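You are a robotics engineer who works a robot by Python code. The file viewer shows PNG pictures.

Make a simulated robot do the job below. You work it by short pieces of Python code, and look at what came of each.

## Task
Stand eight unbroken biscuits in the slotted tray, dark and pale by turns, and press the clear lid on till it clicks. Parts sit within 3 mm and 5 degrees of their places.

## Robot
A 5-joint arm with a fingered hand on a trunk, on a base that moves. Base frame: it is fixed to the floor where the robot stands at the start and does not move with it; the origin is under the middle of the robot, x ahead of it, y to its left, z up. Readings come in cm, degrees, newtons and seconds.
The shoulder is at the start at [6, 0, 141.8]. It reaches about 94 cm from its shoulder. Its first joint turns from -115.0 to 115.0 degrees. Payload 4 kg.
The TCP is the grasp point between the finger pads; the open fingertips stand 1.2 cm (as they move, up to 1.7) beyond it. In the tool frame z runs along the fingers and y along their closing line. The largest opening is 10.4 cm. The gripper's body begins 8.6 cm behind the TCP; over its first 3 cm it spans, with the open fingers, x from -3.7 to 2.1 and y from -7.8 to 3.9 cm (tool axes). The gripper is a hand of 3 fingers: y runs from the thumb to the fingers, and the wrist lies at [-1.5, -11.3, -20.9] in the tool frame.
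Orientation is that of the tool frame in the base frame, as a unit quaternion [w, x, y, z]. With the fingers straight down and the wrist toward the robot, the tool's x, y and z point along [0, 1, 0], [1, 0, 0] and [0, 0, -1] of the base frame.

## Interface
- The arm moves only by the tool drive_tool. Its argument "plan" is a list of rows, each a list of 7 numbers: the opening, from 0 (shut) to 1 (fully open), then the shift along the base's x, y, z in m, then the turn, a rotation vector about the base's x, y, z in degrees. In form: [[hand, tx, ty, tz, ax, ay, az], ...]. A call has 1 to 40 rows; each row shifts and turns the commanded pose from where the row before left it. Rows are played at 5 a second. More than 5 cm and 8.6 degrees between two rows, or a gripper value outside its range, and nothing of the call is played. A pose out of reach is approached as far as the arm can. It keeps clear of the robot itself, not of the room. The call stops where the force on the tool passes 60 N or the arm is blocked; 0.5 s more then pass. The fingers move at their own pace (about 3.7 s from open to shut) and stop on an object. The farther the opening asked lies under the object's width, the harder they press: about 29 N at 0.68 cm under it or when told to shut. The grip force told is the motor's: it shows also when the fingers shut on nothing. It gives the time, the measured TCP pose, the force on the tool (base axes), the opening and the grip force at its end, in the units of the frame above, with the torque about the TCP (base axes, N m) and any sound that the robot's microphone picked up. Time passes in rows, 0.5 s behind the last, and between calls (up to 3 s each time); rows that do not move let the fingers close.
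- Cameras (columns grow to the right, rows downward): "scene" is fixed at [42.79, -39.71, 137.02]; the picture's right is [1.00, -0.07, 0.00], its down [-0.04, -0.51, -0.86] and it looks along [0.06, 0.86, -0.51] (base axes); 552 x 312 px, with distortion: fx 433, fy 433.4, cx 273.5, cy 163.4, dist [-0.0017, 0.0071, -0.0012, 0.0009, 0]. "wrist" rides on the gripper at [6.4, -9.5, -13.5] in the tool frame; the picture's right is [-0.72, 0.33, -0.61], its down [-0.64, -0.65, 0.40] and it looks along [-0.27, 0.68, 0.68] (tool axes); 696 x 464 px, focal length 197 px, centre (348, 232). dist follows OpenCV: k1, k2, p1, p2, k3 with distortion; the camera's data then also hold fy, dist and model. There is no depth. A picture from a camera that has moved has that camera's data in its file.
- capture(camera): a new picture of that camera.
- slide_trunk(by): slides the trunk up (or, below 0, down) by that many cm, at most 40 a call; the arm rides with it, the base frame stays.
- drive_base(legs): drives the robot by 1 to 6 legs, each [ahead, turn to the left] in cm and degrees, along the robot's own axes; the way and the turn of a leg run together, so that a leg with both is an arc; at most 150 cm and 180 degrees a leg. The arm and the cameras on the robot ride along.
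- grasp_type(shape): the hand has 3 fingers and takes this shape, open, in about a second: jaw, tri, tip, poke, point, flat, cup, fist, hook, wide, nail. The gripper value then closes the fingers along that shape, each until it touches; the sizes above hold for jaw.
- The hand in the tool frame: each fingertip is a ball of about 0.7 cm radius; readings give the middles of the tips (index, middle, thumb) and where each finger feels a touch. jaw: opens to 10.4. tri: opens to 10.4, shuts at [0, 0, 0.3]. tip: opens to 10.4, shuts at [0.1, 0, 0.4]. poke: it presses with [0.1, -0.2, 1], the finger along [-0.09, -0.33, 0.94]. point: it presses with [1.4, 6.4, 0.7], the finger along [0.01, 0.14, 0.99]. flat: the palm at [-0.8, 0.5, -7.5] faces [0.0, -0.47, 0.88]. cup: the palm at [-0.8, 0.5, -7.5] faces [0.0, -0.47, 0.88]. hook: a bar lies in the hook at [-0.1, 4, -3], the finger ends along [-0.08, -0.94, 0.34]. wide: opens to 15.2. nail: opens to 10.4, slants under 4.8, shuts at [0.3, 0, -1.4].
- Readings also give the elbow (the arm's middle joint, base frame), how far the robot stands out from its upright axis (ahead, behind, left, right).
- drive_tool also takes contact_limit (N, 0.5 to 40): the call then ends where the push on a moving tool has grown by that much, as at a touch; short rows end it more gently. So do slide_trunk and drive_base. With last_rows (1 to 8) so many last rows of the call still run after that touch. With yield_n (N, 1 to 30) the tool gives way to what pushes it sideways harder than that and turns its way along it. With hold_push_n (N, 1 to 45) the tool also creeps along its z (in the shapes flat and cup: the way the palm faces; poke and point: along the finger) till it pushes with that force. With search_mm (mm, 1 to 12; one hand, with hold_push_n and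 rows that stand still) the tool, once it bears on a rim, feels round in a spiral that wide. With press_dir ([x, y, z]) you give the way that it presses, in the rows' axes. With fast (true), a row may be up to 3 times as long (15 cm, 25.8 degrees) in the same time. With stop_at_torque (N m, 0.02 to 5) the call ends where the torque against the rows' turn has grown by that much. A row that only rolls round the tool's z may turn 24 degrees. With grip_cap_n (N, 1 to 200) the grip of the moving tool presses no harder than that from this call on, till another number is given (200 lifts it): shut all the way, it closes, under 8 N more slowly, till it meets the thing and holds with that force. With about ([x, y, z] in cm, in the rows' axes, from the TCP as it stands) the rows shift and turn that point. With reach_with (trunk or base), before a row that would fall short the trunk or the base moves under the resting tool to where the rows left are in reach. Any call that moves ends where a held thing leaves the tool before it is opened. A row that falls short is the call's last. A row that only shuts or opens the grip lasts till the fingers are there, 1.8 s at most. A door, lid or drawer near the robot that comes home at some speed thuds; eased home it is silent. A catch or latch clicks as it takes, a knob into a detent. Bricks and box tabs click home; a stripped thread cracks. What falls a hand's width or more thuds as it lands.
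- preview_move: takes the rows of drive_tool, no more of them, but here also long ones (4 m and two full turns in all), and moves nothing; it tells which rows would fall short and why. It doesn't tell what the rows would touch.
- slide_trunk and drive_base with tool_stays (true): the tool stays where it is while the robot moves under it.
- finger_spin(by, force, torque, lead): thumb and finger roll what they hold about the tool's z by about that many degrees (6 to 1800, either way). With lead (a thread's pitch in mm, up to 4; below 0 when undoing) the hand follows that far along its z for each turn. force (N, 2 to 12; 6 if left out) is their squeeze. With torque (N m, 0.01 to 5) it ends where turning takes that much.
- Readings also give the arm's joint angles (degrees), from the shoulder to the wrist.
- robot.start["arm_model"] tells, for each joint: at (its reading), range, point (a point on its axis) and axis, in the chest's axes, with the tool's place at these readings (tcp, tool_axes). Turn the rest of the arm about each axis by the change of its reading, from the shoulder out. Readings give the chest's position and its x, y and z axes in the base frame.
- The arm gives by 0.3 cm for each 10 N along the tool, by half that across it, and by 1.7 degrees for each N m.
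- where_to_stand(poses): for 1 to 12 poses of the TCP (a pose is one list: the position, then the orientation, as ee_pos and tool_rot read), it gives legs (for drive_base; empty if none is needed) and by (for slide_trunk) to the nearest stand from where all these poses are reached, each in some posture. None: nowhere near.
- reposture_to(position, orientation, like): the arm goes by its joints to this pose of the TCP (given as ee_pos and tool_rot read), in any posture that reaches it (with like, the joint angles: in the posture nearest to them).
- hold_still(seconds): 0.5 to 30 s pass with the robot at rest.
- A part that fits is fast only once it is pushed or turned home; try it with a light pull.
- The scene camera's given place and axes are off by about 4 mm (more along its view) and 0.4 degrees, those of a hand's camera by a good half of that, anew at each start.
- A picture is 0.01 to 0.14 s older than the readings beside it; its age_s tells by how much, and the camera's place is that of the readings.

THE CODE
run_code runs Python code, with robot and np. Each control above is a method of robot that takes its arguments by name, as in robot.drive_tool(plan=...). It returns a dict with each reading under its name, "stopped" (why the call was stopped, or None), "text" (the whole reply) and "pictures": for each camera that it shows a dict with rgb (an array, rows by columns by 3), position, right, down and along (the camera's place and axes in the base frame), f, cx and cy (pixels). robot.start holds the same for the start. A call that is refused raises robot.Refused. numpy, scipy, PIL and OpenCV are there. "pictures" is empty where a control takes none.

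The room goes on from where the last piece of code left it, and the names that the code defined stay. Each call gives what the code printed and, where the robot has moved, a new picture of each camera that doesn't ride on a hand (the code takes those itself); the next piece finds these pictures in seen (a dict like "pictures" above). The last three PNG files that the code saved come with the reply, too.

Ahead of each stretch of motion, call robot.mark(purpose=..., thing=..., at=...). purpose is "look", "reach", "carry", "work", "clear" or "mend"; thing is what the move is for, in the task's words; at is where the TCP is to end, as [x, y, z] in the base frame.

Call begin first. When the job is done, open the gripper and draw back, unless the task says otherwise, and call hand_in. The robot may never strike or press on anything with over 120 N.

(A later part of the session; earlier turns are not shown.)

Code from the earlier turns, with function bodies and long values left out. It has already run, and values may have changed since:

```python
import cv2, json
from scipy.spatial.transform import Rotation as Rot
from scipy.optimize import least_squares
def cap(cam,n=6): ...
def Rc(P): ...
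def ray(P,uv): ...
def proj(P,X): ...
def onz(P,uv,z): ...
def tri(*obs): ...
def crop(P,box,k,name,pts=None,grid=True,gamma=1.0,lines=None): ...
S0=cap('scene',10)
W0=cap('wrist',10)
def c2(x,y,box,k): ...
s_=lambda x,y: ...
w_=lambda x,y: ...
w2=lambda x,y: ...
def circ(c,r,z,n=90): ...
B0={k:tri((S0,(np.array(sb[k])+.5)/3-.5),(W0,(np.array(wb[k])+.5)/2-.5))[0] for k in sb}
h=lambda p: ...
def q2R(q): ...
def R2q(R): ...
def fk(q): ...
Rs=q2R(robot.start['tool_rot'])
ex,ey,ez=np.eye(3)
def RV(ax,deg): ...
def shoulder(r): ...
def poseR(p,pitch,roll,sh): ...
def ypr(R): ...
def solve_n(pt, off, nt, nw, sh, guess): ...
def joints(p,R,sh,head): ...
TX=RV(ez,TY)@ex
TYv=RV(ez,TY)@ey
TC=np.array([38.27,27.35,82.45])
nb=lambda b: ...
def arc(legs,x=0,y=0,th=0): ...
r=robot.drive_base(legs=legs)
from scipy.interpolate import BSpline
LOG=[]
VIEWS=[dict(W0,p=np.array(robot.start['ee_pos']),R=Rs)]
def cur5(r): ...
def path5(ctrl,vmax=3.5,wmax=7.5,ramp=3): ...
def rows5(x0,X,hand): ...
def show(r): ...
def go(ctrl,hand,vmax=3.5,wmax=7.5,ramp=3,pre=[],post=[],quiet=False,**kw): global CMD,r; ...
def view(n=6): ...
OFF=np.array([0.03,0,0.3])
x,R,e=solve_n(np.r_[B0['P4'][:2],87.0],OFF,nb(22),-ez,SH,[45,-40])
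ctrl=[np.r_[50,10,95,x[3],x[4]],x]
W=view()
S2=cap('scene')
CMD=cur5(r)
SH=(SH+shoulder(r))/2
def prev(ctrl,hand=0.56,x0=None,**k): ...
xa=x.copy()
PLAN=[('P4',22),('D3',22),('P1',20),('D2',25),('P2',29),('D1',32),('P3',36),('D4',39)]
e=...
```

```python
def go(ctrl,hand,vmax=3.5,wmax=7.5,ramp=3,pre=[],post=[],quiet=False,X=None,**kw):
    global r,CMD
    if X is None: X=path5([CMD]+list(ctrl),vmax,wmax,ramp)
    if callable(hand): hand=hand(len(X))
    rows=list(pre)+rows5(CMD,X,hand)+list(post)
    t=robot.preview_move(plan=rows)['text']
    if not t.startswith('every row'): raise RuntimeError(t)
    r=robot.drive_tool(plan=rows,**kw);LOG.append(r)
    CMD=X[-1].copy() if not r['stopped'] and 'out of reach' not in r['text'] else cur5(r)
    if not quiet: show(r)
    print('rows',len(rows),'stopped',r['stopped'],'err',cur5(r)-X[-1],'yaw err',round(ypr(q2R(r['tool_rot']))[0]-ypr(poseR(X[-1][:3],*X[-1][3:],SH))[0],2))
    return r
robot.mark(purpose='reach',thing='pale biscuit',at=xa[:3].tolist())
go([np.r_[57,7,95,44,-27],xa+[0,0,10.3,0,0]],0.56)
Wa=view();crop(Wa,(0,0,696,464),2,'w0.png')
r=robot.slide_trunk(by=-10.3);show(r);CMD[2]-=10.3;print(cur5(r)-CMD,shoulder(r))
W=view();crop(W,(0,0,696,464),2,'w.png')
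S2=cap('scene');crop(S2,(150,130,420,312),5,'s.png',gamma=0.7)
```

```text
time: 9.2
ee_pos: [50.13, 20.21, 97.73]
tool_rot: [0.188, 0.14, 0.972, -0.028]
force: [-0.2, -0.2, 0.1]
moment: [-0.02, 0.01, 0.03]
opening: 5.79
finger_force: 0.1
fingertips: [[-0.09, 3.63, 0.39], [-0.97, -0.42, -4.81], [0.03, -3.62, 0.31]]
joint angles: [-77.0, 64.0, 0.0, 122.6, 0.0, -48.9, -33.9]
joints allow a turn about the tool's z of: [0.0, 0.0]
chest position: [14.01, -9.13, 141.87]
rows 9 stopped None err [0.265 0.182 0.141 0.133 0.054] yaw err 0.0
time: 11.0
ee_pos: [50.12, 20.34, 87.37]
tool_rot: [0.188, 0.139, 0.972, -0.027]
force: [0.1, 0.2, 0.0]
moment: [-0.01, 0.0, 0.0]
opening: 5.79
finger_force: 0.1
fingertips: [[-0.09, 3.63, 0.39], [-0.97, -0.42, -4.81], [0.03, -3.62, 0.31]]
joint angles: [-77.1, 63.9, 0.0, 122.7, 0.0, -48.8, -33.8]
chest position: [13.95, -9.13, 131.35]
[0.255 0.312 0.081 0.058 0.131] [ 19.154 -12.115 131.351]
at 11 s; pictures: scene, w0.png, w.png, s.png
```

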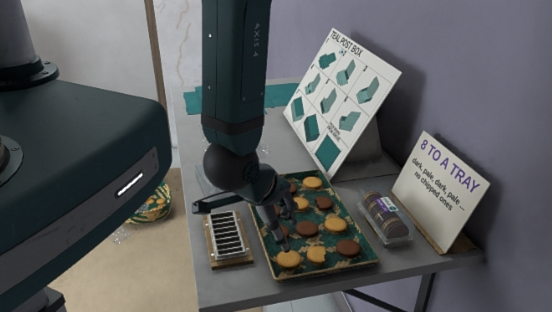

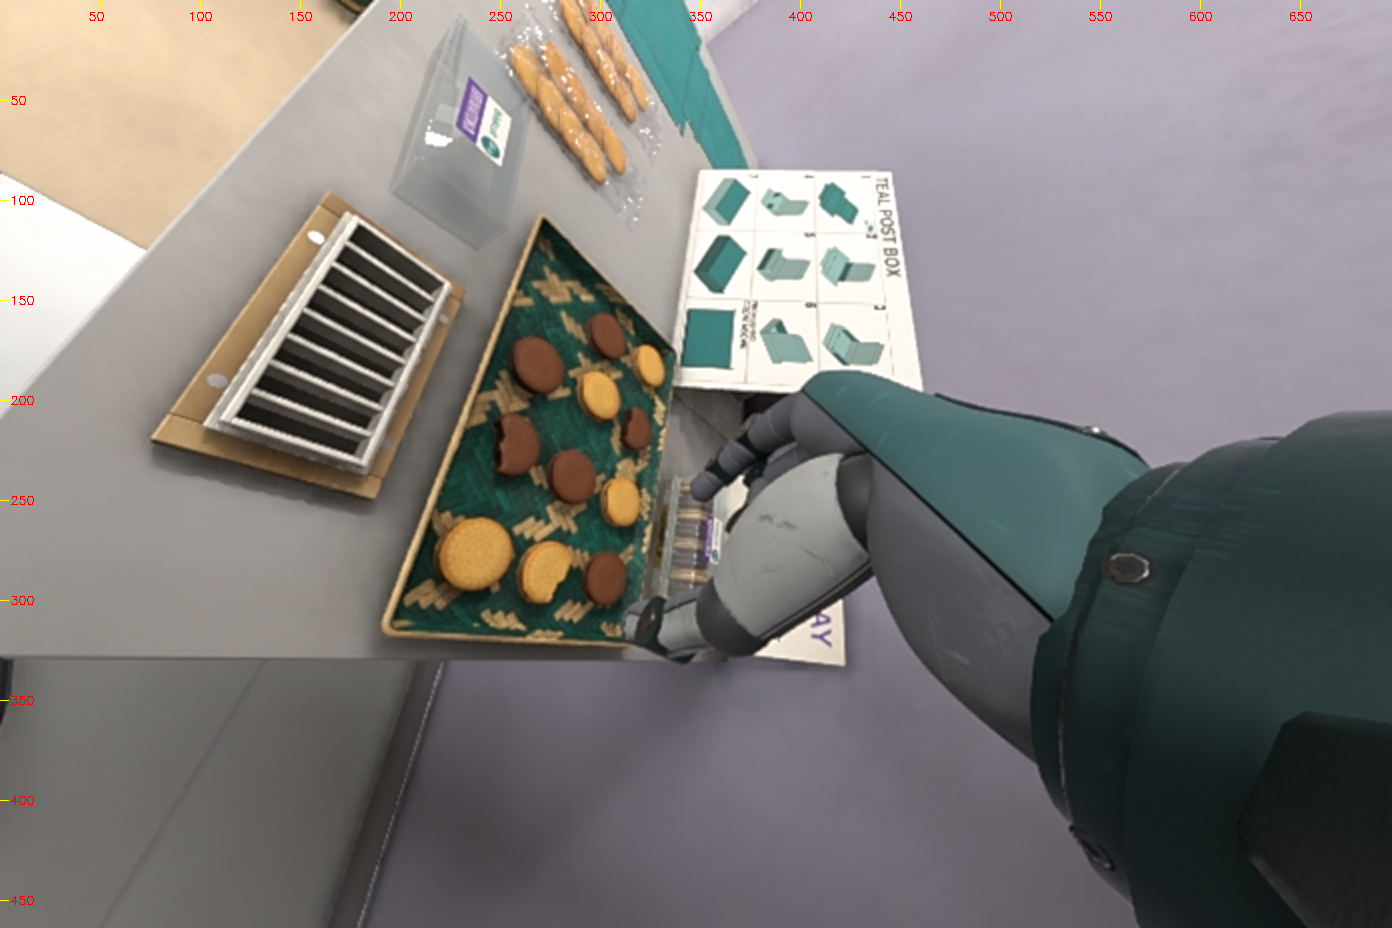

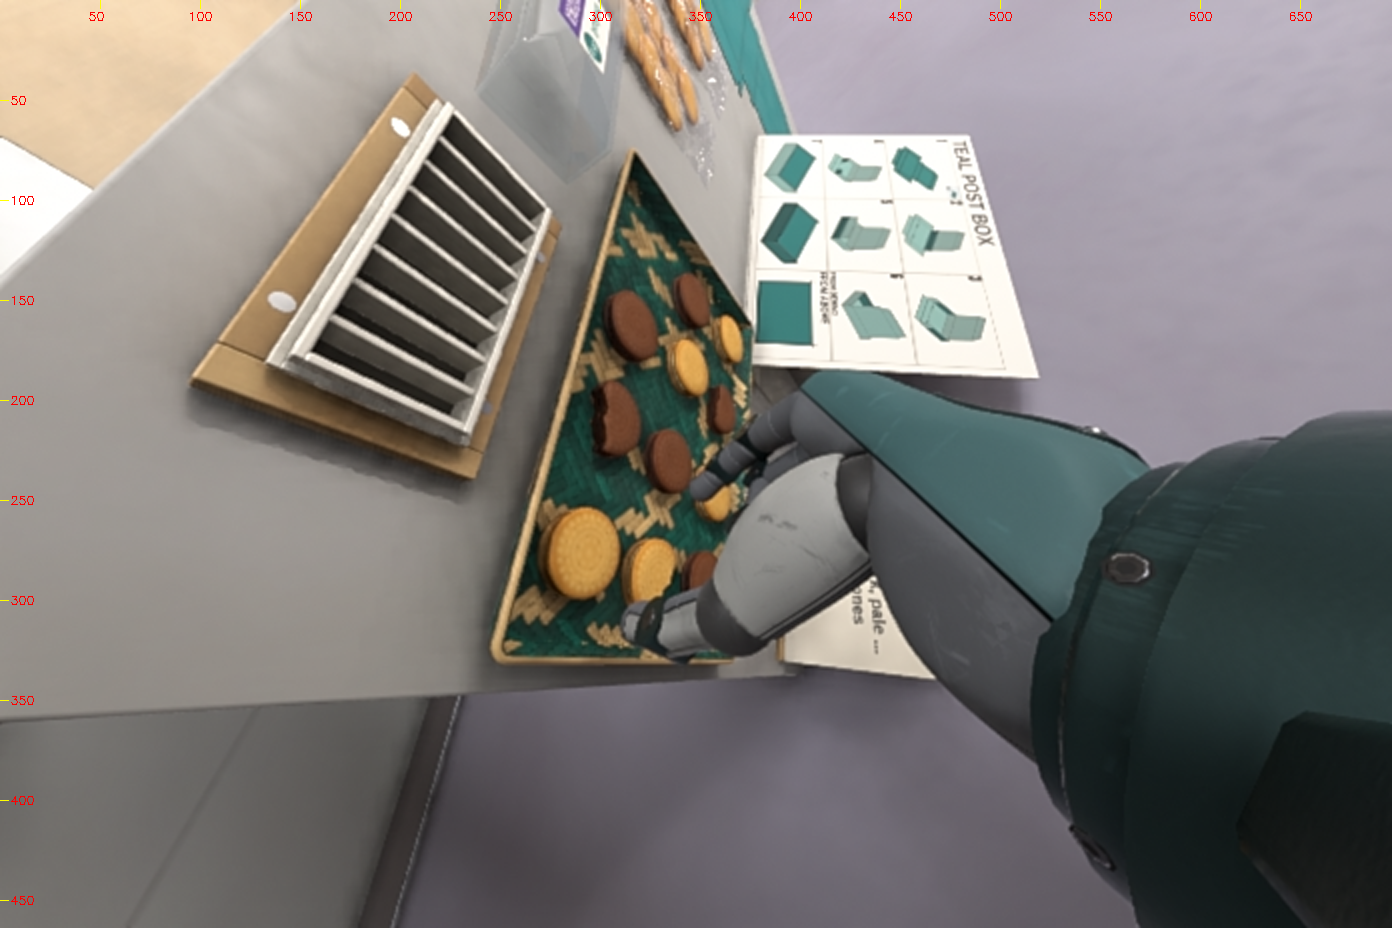

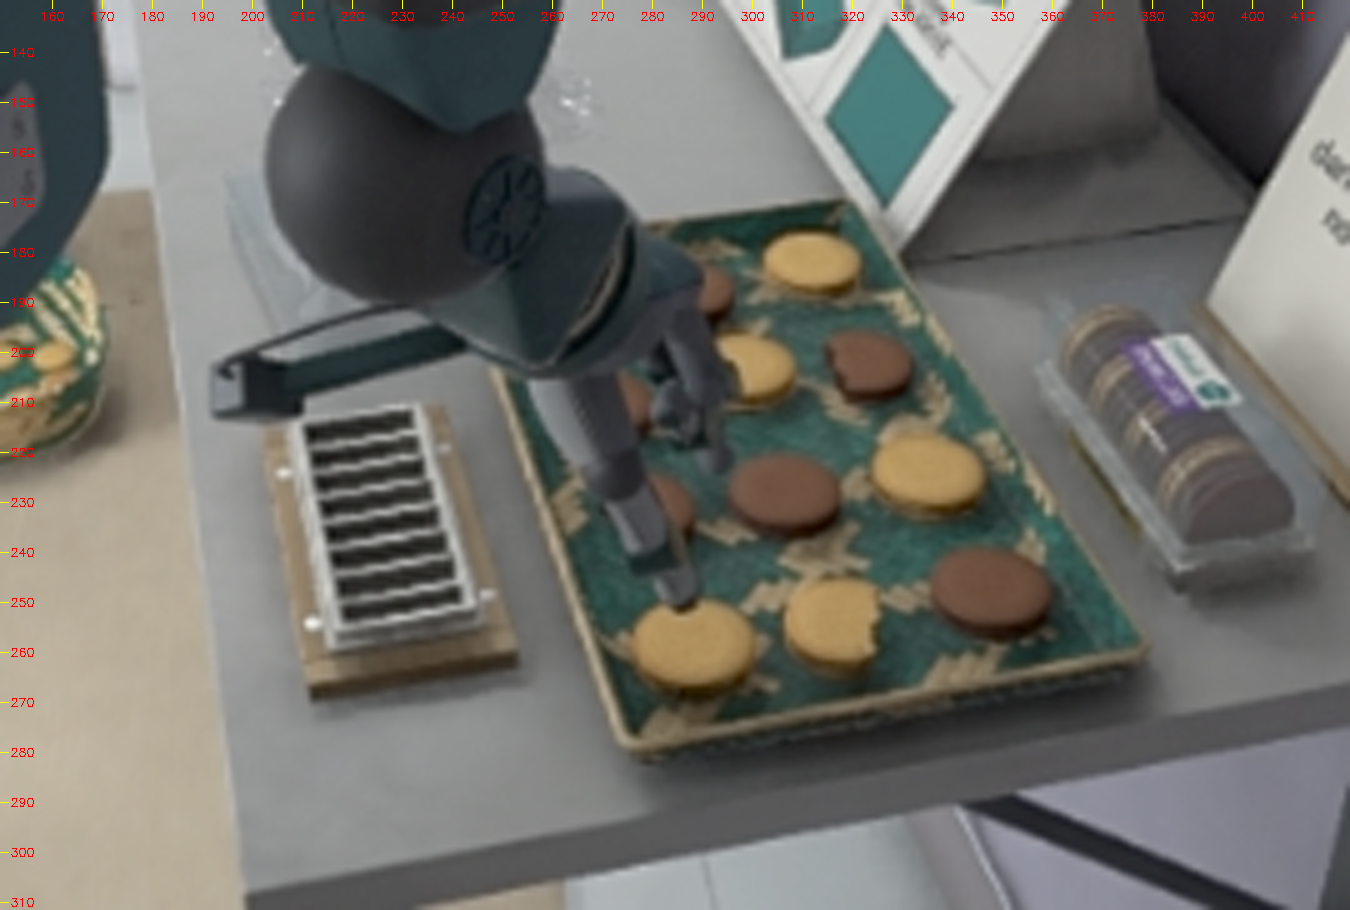

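```python
for V in VIEWS:
    print(V['position'],V['R'].T@(V['position']-V['p']),np.degrees(Rot.from_matrix((V['R'].T@Rc(V))@(Rs.T@Rc(W0)).T).as_rotvec()))
crop(VIEWS[3],(85,25,295,250),5,'w.png')
crop(VIEWS[2],(70,85,245,255),6,'w0.png')
crop(VIEWS[3],(255,130,385,320),6,'w2.png',gamma=0.7)
```

```text
[ 19.79   8.64 103.36] [  6.398  -9.352 -13.472] [ 0. -0. -0.]
[ 33.6    1.12 102.75] [  6.499  -9.342 -13.421] [0.026 0.039 0.111]
[ 36.92  14.24 107.71] [  6.474  -9.477 -13.342] [-0.123  0.068 -0.038]
[36.99 14.26 97.61] [  6.295  -9.519 -13.564] [0.008 0.038 0.159]
at 11 s; pictures: w.png, w0.png, w2.png
```

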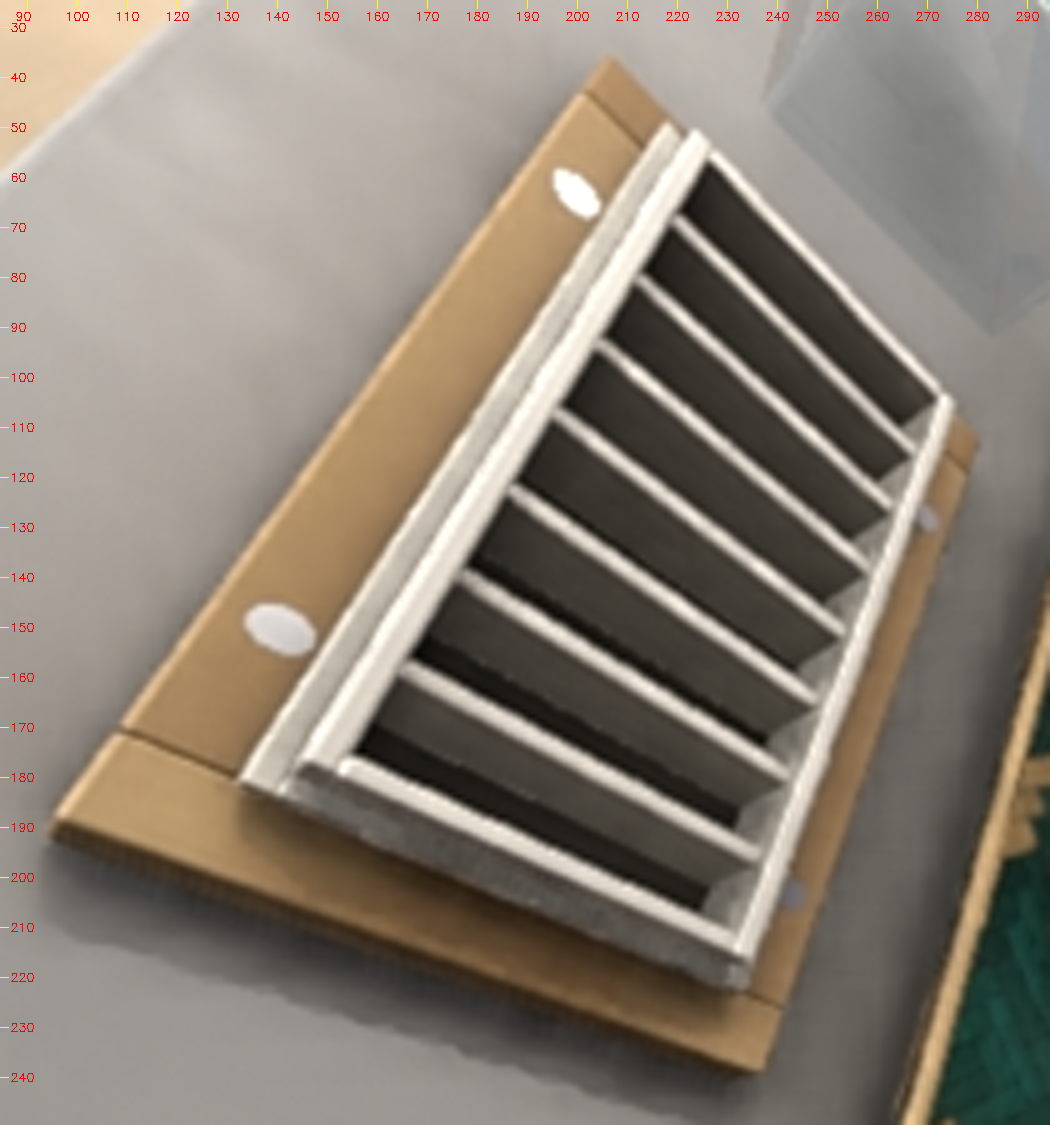

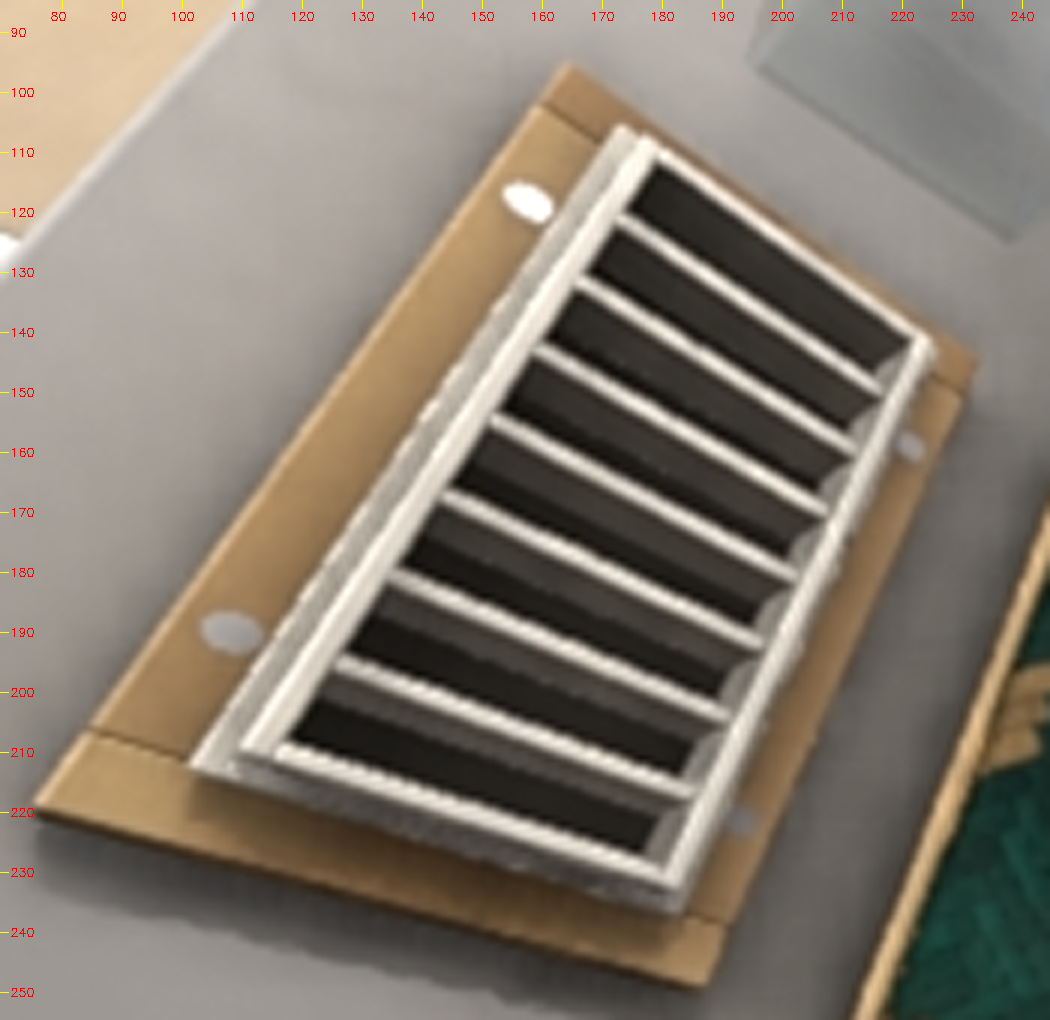

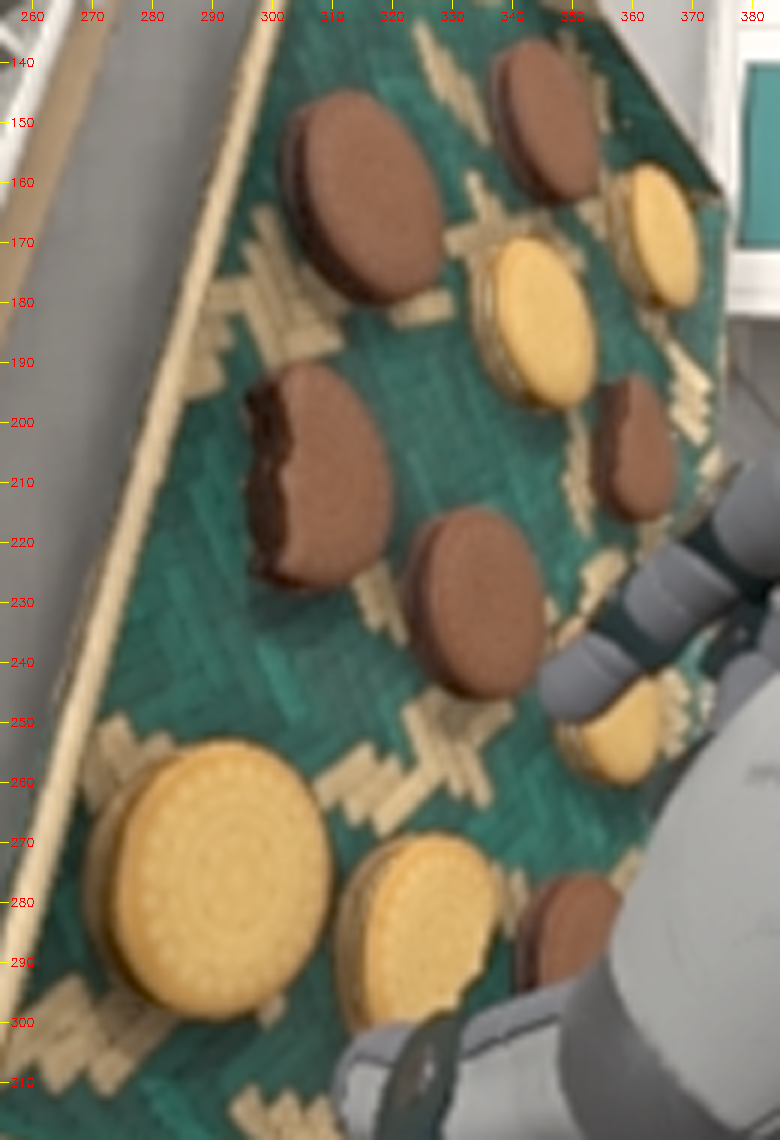

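```python
from scipy.ndimage import map_coordinates,gaussian_filter1d
HE_p=np.array([6.4,-9.47,-13.47]);HE_R=Rot.from_matrix([V['R'].T@Rc(V) for V in VIEWS]).mean().as_matrix()
rv=lambda d:Rot.from_rotvec(np.radians(d)).as_matrix()
def toolmeas(V):
    R=Rot.from_matrix([V['R'],Rc(V)@HE_R.T]).mean().as_matrix()
    return (V['p']+V['position']-R@HE_p)/2,R
def mkcam(V,pos,Rm):
    C={k:V[k] for k in('rgb','f','cx','cy','fy','dist') if k in V};C.update(position=pos,right=Rm[:,0],down=Rm[:,1],along=Rm[:,2]);return C
def toolfit(i,M):
    V=VIEWS[i]
    if 'tm' not in V:V['tm']=toolmeas(V)
    p,R=V['tm'];d=M.get('v%d'%i,np.zeros(6));R2=rv(d[3:])@R
    return p+d[:3]+(R-R2)@HE_p/2,R2
def camfit(i,M):
    if i=='S': return mkcam(SS,SS['position']+M['sc'][:3],rv(M['sc'][3:])@Rc(SS))
    p,R=toolfit(i,M);return mkcam(VIEWS[i],p+R@(HE_p+M['he'][:3]),R@rv(M['he'][3:])@HE_R)
SS=dict(S0);im=S0['rgb'].copy();im[214:,190:257]=S2['rgb'][214:,190:257];SS['rgb']=im
M=dict(he=np.zeros(6),sc=np.zeros(6),tray=np.array([38.27,27.35,82.45,9.8]),td=np.array([1.58,-0.1,6.35,2.45]),bd=np.array([81.05,2.23,0.55]),scr=np.array([3.3,4.4,-1.3]))
for k in B0:M[k]=B0[k][:2].copy()
for i in range(len(VIEWS)):M['v%d'%i]=np.zeros(6)
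def T2W(X,M): return np.array(X,float)@RV(ez,M['tray'][3]).T+M['tray'][:3]
def tlines(M):
    pi,dz,e,w=M['td'];L={}
    for j in range(1,8):L['d%d'%j]=[[-1.9,(4-j)*pi,dz],[1.9,(4-j)*pi,dz]]
    L['d0']=[[-1.9,e,0],[1.9,e,0]];L['d8']=[[-1.9,-e,0],[1.9,-e,0]]
    L['wl']=[[-w,-6,0],[-w,6,0]]
    X=T2W(np.array(list(L.values())).reshape(-1,3),M).reshape(-1,2,3)
    return dict(zip(L,X))
def screws(M):
    a,b,z=M['scr'];return T2W([[-a,-b,z],[-a,b,z],[a,-b,z],[a,b,z]],M)
HAND=np.zeros((464,696),np.uint8);cv2.fillPoly(HAND,[np.array([(696,200),(570,222),(470,192),(415,180),(372,205),(340,236),(338,255),(355,262),(343,290),(306,298),(308,325),(340,337),(385,333),(440,300),(470,370),(515,400),(525,464),(696,464)])],1)
def valid(i,uv,m=4):
    H,Wd=(312,552) if i=='S' else (464,696)
    if not(m<uv[0]<Wd-m and m<uv[1]<H-m):return False
    if i=='S':return True
    mk=VIEWS[i].get('mask',HAND);return not mk[int(uv[1]),int(uv[0])]
def prof(G,uv,n,w):
    t=np.arange(-w,w+.01,.1);return t,map_coordinates(G,[uv[1]+t*n[1],uv[0]+t*n[0]],order=3,prefilter=False,mode='nearest')
def sil(c,n,Rr,hh,cam,ang,rho=0.25):
    # silhouette points of a rounded disc
    d=c-cam;D=np.linalg.norm(d);d=d/D;a=np.cross(d,n);a/=np.linalg.norm(a);b=np.cross(d,a)
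    m0=np.outer(np.cos(ang),a)+np.outer(np.sin(ang),b);s=np.zeros(len(ang))
    for it in range(4):
        m=m0*np.sqrt(1-s*s)[:,None]-np.outer(s,d);mn=m@n;mp=m-np.outer(mn,n);l=np.linalg.norm(mp,axis=1)
        s=((Rr-rho)*l+(hh-rho)*abs(mn)+rho)/D
    return c+(Rr-rho)*mp/l[:,None]+(hh-rho)*np.outer(np.sign(mn),n)+rho*m,m
def sil_obs(i,C,c,n,Rr,hh,w,G,thr,ok=None):
    ang=np.linspace(0,2*np.pi,48,endpoint=False);X,m=sil(c,n,Rr,hh,C['position'],ang);U=proj(C,X)
    tg=np.cross(m,X-C['position']);tg/=np.linalg.norm(tg,axis=1)[:,None];Tg=proj(C,X+.01*tg)-U;N=np.c_[Tg[:,1],-Tg[:,0]];N/=np.linalg.norm(N,axis=1)[:,None]
    N*=np.sign(((proj(C,X+.01*m)-U)*N).sum(1))[:,None];o=[]
    for a,u,nn in zip(ang,U,N):
        if not (ok(u) if ok else valid(i,u)):continue
        t,g=prof(G,u,nn,w+1.5);dg=-np.gradient(g,t);j=15+np.argmax(dg[15:-15])
        if j in(15,len(t)-16):continue
        if thr(g[j-15],g[j+15]):o.append((a,*(u+t[j]*nn),*nn))
    return np.array(o)
GONE={}
def measure(i,M,w):
    C=camfit(i,M);rgb=C['rgb'].astype(float);G=rgb.mean(2);O=[]
    for k,(a,b) in tlines(M).items():
        if k in('d0',) or (k[0]=='d' and i!='S' and int(k[1])<VIEWS[i].get('dmin',0)):continue
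        ua,ub=proj(C,[a,b]);n=np.array([ub[1]-ua[1],ua[0]-ub[0]]);n/=np.linalg.norm(n);pts=[]
        if min((a-C['position'])@C['along'],(b-C['position'])@C['along'])<1:continue
        ss=np.linspace(0,1,8) if k[0]=='d' else (6+(np.arange(8)-3.5)*1.58-.25)/12
        if k=='wl':
            if i!='S':ss=ss[:8-VIEWS[i].get('dmin',0)]
            if (proj(C,a+.1*TX)-ua)@n<0:n=-n
        for s in ss:
            u=proj(C,a+(b-a)*s)
            if not valid(i,u):continue
            t,g=prof(G,u,n,min(w,2) if i=='S' else w)
            if k[0]=='d':
                t2,g2=prof(G,u,n,w+4);g2=gaussian_filter1d(g2,5 if i=='S' else 8);g=np.interp(t,t2,g2)
            else: g=-np.gradient(g,t)
            j=np.argmax(g)
            if 0<j<len(t)-1 and g[j]>(70 if k[0]=='d' else 20):pts.append(u+t[j]*n)
        if pts:O.append(('L',k,np.array(pts)))
    RG=(rgb[...,0]-rgb[...,1])
    for k in B0:
        if i!='S' and i>=GONE.get(k,1e9):continue
        c=np.r_[M[k],M['bd'][0]]
        if (c-C['position'])@C['along']<4:continue
        o=sil_obs(i,C,c,ez,*M['bd'][1:],w,RG,lambda a,b:a>5 and b<-4)
        if len(o)>8:O.append(('B',k,o))
    return O
PT={}
def resid(M,OBS,det=False):
    out=[M['he'][:3]/.25,M['he'][3:]/.25,M['sc'][:3]/.5,M['sc'][3:]/.4];L=tlines(M);SC=screws(M);D={}
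    for i,O in OBS.items():
        C=camfit(i,M)
        if i!='S':d=M['v%d'%i];out+=[d[:3]/.055,d[3:]/.07]
        for ty,k,o in O+PT.get(i,[]):
            if ty=='L':
                ua,ub=proj(C,L[k]);n=np.array([ub[1]-ua[1],ua[0]-ub[0]]);e=(o-ua)@n/np.linalg.norm(n);sg=.35 if k[0]=='d' else .6
            elif ty=='B':
                X,m=sil(np.r_[M[k],M['bd'][0]],ez,*M['bd'][1:],C['position'],o[:,0]);e=((o[:,1:3]-proj(C,X))*o[:,3:]).sum(1);sg=1.0
            elif ty=='S': e=o-proj(C,SC[k]);sg=.3
            elif ty=='P': e=o-proj(C,M[k]);sg=.5
            out.append(e/sg);D.setdefault((i,ty),[]).append(e)
    if det:return {k:(len(np.concatenate(v)),round(float(np.sqrt(np.mean(np.concatenate(v)**2))),2)) for k,v in D.items()}
    return np.concatenate(out)
def fit(M,OBS,keys=None):
    keys=keys or list(M);sz=np.cumsum([0]+[len(M[k]) for k in keys])
    un=lambda x:{**M,**{k:x[a:b] for k,a,b in zip(keys,sz[:-1],sz[1:])}}
    s=least_squares(lambda x:resid(un(x),OBS),np.concatenate([M[k] for k in keys]),loss='soft_l1',max_nfev=12,x_scale='jac')
    sd=np.sqrt(np.diag(np.linalg.pinv(s.jac.T@s.jac)))
    return un(s.x),{k:sd[a:b] for k,a,b in zip(keys,sz[:-1],sz[1:])}
t3=lambda p:(np.array(p)+.5)/3-.5
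PT[0]=[('S',0,c2(636,908,(0,130),8)),('P','sgA',h((441,20))),('P','sgB',h((607,289)))]
PT[1]=[('S',0,h((123,121))),('P','sgA',h((801,71))),('P','sgB',h((801,353)))]
PT[2]=[('S',0,c2(232,632,(70,85),6)),('S',1,c2(527,201,(70,85),6)),('S',3,c2(908,445,(70,85),6)),('P','sgC',h((891,171))),('P','sgB',h((845,666)))]
PT[3]=[('S',0,c2(280,629,(85,25),5)),('S',1,c2(576,192,(85,25),5)),('P','sgA',h((1039,378))),('P','sgC',h((969,135)))]
PT['S']=[('S',0,c2(313,623,(150,130),5)),('S',1,c2(283,472,(150,130),5)),('S',2,c2(487,595,(150,130),5)),('S',3,c2(444,448,(150,130),5)),('P','sgA',t3((1206,217))),('P','sgB',t3((1471,551))),('P','sgC',t3((998,82)))]
M['sgA']=np.array([77.06,48.86,106.4]);M['sgB']=np.array([85.1,20.9,95.6]);M['sgC']=tri((S0,t3((998,82))),(VIEWS[3],h((969,135))))[0]
import time;t0=time.time()
for w in (4,2,1.5):
    OBS={i:measure(i,M,w) for i in ['S',0,1,2,3]};M,SD=fit(M,OBS);print(resid(M,OBS,True),time.time()-t0)
for k in M:print(k,M[k],SD[k])
def overlay(i,box,k,name,extra=[],**kw):
    C=camfit(i,M);P=[proj(C,np.linspace(a,b,12)) for a,b in tlines(M).values()]+[proj(C,screws(M))]
    for kk in B0:
        if i=='S' or i<GONE.get(kk,1e9):P.append(proj(C,sil(np.r_[M[kk],M['bd'][0]],ez,*M['bd'][1:],C['position'],np.linspace(0,6.28,60))[0]))
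    P+=[proj(C,np.atleast_2d(e)) for e in extra]
    crop(C,box,k,name,pts=np.clip(np.vstack(P),-1e4,1e4),**kw)
overlay(3,(85,25,385,320),4,'w.png');overlay(1,(20,0,330,200),5,'w0.png')
```

```text
{('S', 'L'): (68, 0.15), ('S', 'B'): (212, 0.5), ('S', 'S'): (8, 0.12), ('S', 'P'): (6, 0.07), (0, 'L'): (59, 0.15), (0, 'B'): (206, 0.75), (0, 'S'): (2, 0.06), (0, 'P'): (4, 0.47), (1, 'L'): (52, 0.08), (1, 'B'): (227, 0.79), (1, 'S'): (2, 0.11), (1, 'P'): (4, 0.17), (2, 'L'): (72, 0.08), (2, 'B'): (225, 0.62), (2, 'S'): (6, 0.12), (2, 'P'): (4, 0.09), (3, 'L'): (65, 0.64), (3, 'B'): (163, 0.86), (3, 'S'): (4, 0.15), (3, 'P'): (4, 0.11)} 4.982918739318848
{('S', 'L'): (66, 0.13), ('S', 'B'): (217, 0.37), ('S', 'S'): (8, 0.1), ('S', 'P'): (6, 0.05), (0, 'L'): (60, 0.15), (0, 'B'): (193, 0.43), (0, 'S'): (2, 0.06), (0, 'P'): (4, 0.44), (1, 'L'): (53, 0.11), (1, 'B'): (226, 0.38), (1, 'S'): (2, 0.12), (1, 'P'): (4, 0.11), (2, 'L'): (72, 0.07), (2, 'B'): (216, 0.32), (2, 'S'): (6, 0.1), (2, 'P'): (4, 0.07), (3, 'L'): (72, 0.09), (3, 'B'): (152, 0.34), (3, 'S'): (4, 0.12), (3, 'P'): (4, 0.11)} 8.335451602935791
{('S', 'L'): (66, 0.13), ('S', 'B'): (219, 0.37), ('S', 'S'): (8, 0.11), ('S', 'P'): (6, 0.05), (0, 'L'): (60, 0.15), (0, 'B'): (188, 0.31), (0, 'S'): (2, 0.06), (0, 'P'): (4, 0.44), (1, 'L'): (53, 0.11), (1, 'B'): (225, 0.34), (1, 'S'): (2, 0.12), (1, 'P'): (4, 0.12), (2, 'L'): (72, 0.07), (2, 'B'): (216, 0.29), (2, 'S'): (6, 0.11), (2, 'P'): (4, 0.07), (3, 'L'): (72, 0.09), (3, 'B'): (152, 0.28), (3, 'S'): (4, 0.12), (3, 'P'): (4, 0.11)} 10.515348196029663
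he [-0.095  0.162 -0.03   0.278  0.152 -0.086] [0.097 0.076 0.221 0.09  0.077 0.162]
sc [-0.133  0.21   0.115 -0.13  -0.201 -0.123] [0.293 0.294 0.302 0.14  0.136 0.186]
tray [38.419 27.539 82.241  9.96 ] [0.149 0.087 0.222 0.171]
td [ 1.593 -0.198  6.374  2.337] [0.008 0.026 0.034 0.021]
bd [81.121  2.303  0.614] [0.232 0.015 0.016]
scr [ 3.326  4.63  -1.146] [0.022 0.025 0.03 ]
P1 [58.287 45.223] [0.236 0.166]
D1 [52.202 43.345] [0.211 0.155]
P2 [53.956 37.087] [0.207 0.131]
D2 [47.695 34.796] [0.182 0.118]
D3 [54.676 28.494] [0.199 0.107]
P3 [60.679 29.346] [0.224 0.119]
D4 [61.691 22.234] [0.22 0.11]
P4 [50.097 19.96 ] [0.177 0.089]
v0 [-0.025 -0.01   0.03   0.01  -0.009  0.   ] [0.057 0.054 0.055 0.062 0.064 0.058]
v1 [ 0.013  0.021  0.    -0.003  0.021  0.027] [0.045 0.046 0.043 0.056 0.058 0.055]
v2 [ 0.082  0.018 -0.024 -0.004 -0.004 -0.046] [0.061 0.045 0.045 0.061 0.062 0.058]
v3 [-0.045 -0.034 -0.006 -0.007 -0.007  0.018] [0.058 0.045 0.045 0.06  0.059 0.053]
sgA [ 77.196  48.97  106.471] [0.333 0.261 0.216]
sgB [85.354 21.019 95.619] [0.341 0.187 0.225]
sgC [ 70.031  90.331 106.479] [0.399 0.677 0.249]
at 11 s; pictures: w.png, w0.png
```

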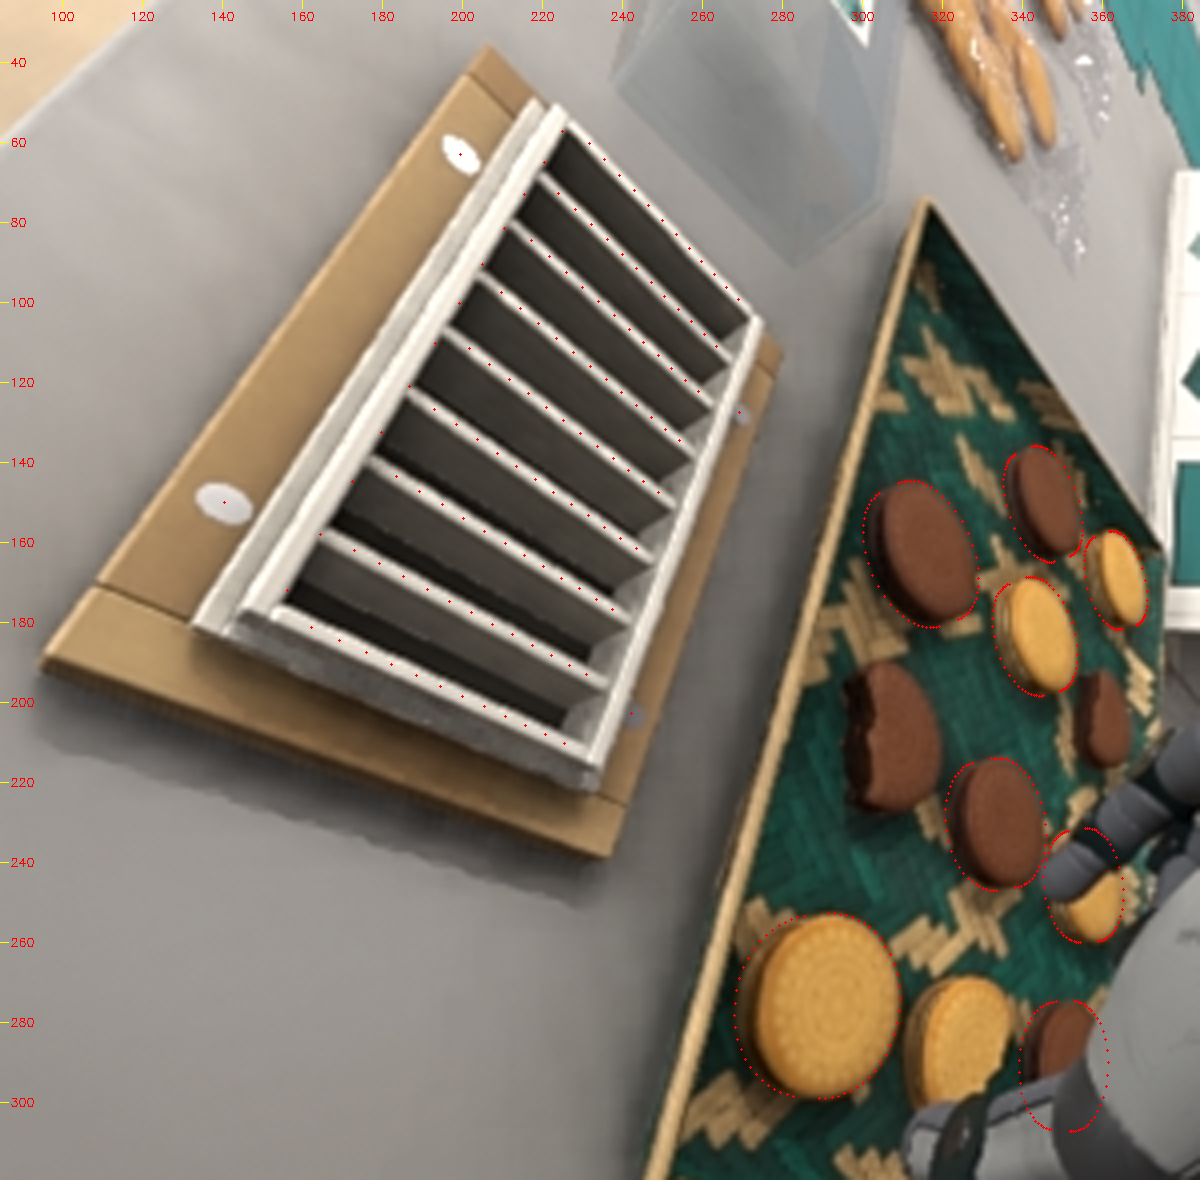

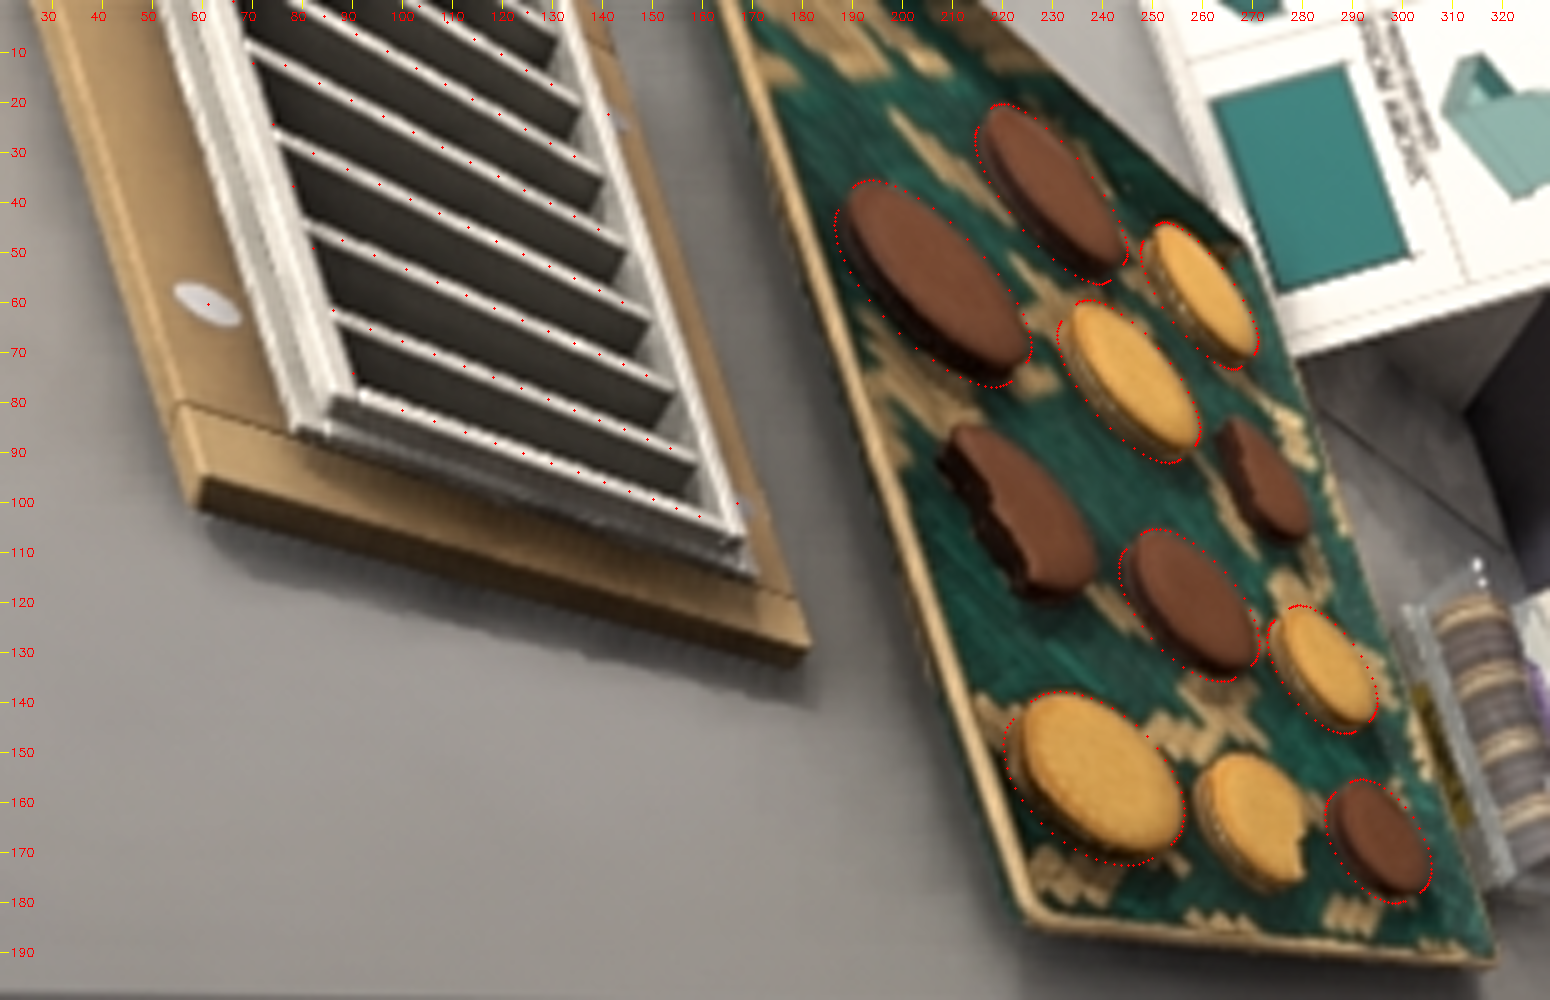

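```python
p3,R3=toolfit(3,M);p2,R2_=toolfit(2,M);print(p3,p2,ypr(R3),CMD)
CMD[:3]=(p3+p2-[0,0,10.3])/2
OFF=np.array([-0.03,0,0.35])
xg,Rg,e=solve_n(np.r_[M['P4'],81.0],OFF,nb(22),-ez,SH,[45,-40])
X=np.vstack([path5([CMD,xg+[0,0,4,0,0],xg+[0,0,0.9,0,0]],0.5,3,2)]+[xg+[0,0,z,0,0] for z in np.arange(0.8,-0.15,-0.07)])
robot.mark(purpose='reach',thing='pale biscuit',at=(xg[:3]+[0,0,.3]).tolist())
go(None,0.56,X=X,contact_limit=1.5)
print(np.array(r['ee_pos'])+np.array(r['fingertips'])@q2R(r['tool_rot']).T)
W=view();overlay(len(VIEWS)-1,(270,200,400,350),7,'w.png',extra=[toolfit(4,M)[0]+W['tips']@toolfit(4,M)[1].T])
S2=cap('scene');crop(S2,(240,200,340,290),10,'s.png',gamma=0.7)
```

```text
[50.101 20.27  87.428] [50.2   20.232 97.634] [ 47.344  47.826 -33.753] [ 49.865  20.028  87.289  47.771 -33.874]
time: 16.0
ee_pos: [49.87, 20.03, 81.69]
tool_rot: [0.188, 0.139, 0.972, -0.027]
force: [0.2, 0.3, 0.0]
moment: [-0.01, 0.0, -0.01]
opening: 5.79
finger_force: 0.0
fingertips: [[-0.09, 3.63, 0.39], [-0.97, -0.42, -4.81], [0.03, -3.62, 0.31]]
touch: [-, -, [0.46, -4.24, 1.23]]
joint angles: [-77.1, 73.9, 0.0, 115.7, 0.0, -51.8, -33.8]
joints allow a turn about the tool's z of: [0.0, 0.0]
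chest position: [13.96, -9.12, 131.35]
stopped in row 22: the force on the tool changed by as much as was asked; the commanded pose now lies on the row's line, as far along as the tool got
rows 26 stopped stopped in row 22: the force on the tool changed by as much as was asked; the commanded pose now lies on the row's line, as far along as the tool got err [-0.074  0.025  0.487  0.058  0.131] yaw err 0.28
[[51.107 23.45  81.361]
 [48.895 19.878 86.515]
 [48.939 16.53  81.392]]
at 16 s; pictures: scene, w.png, s.png
```

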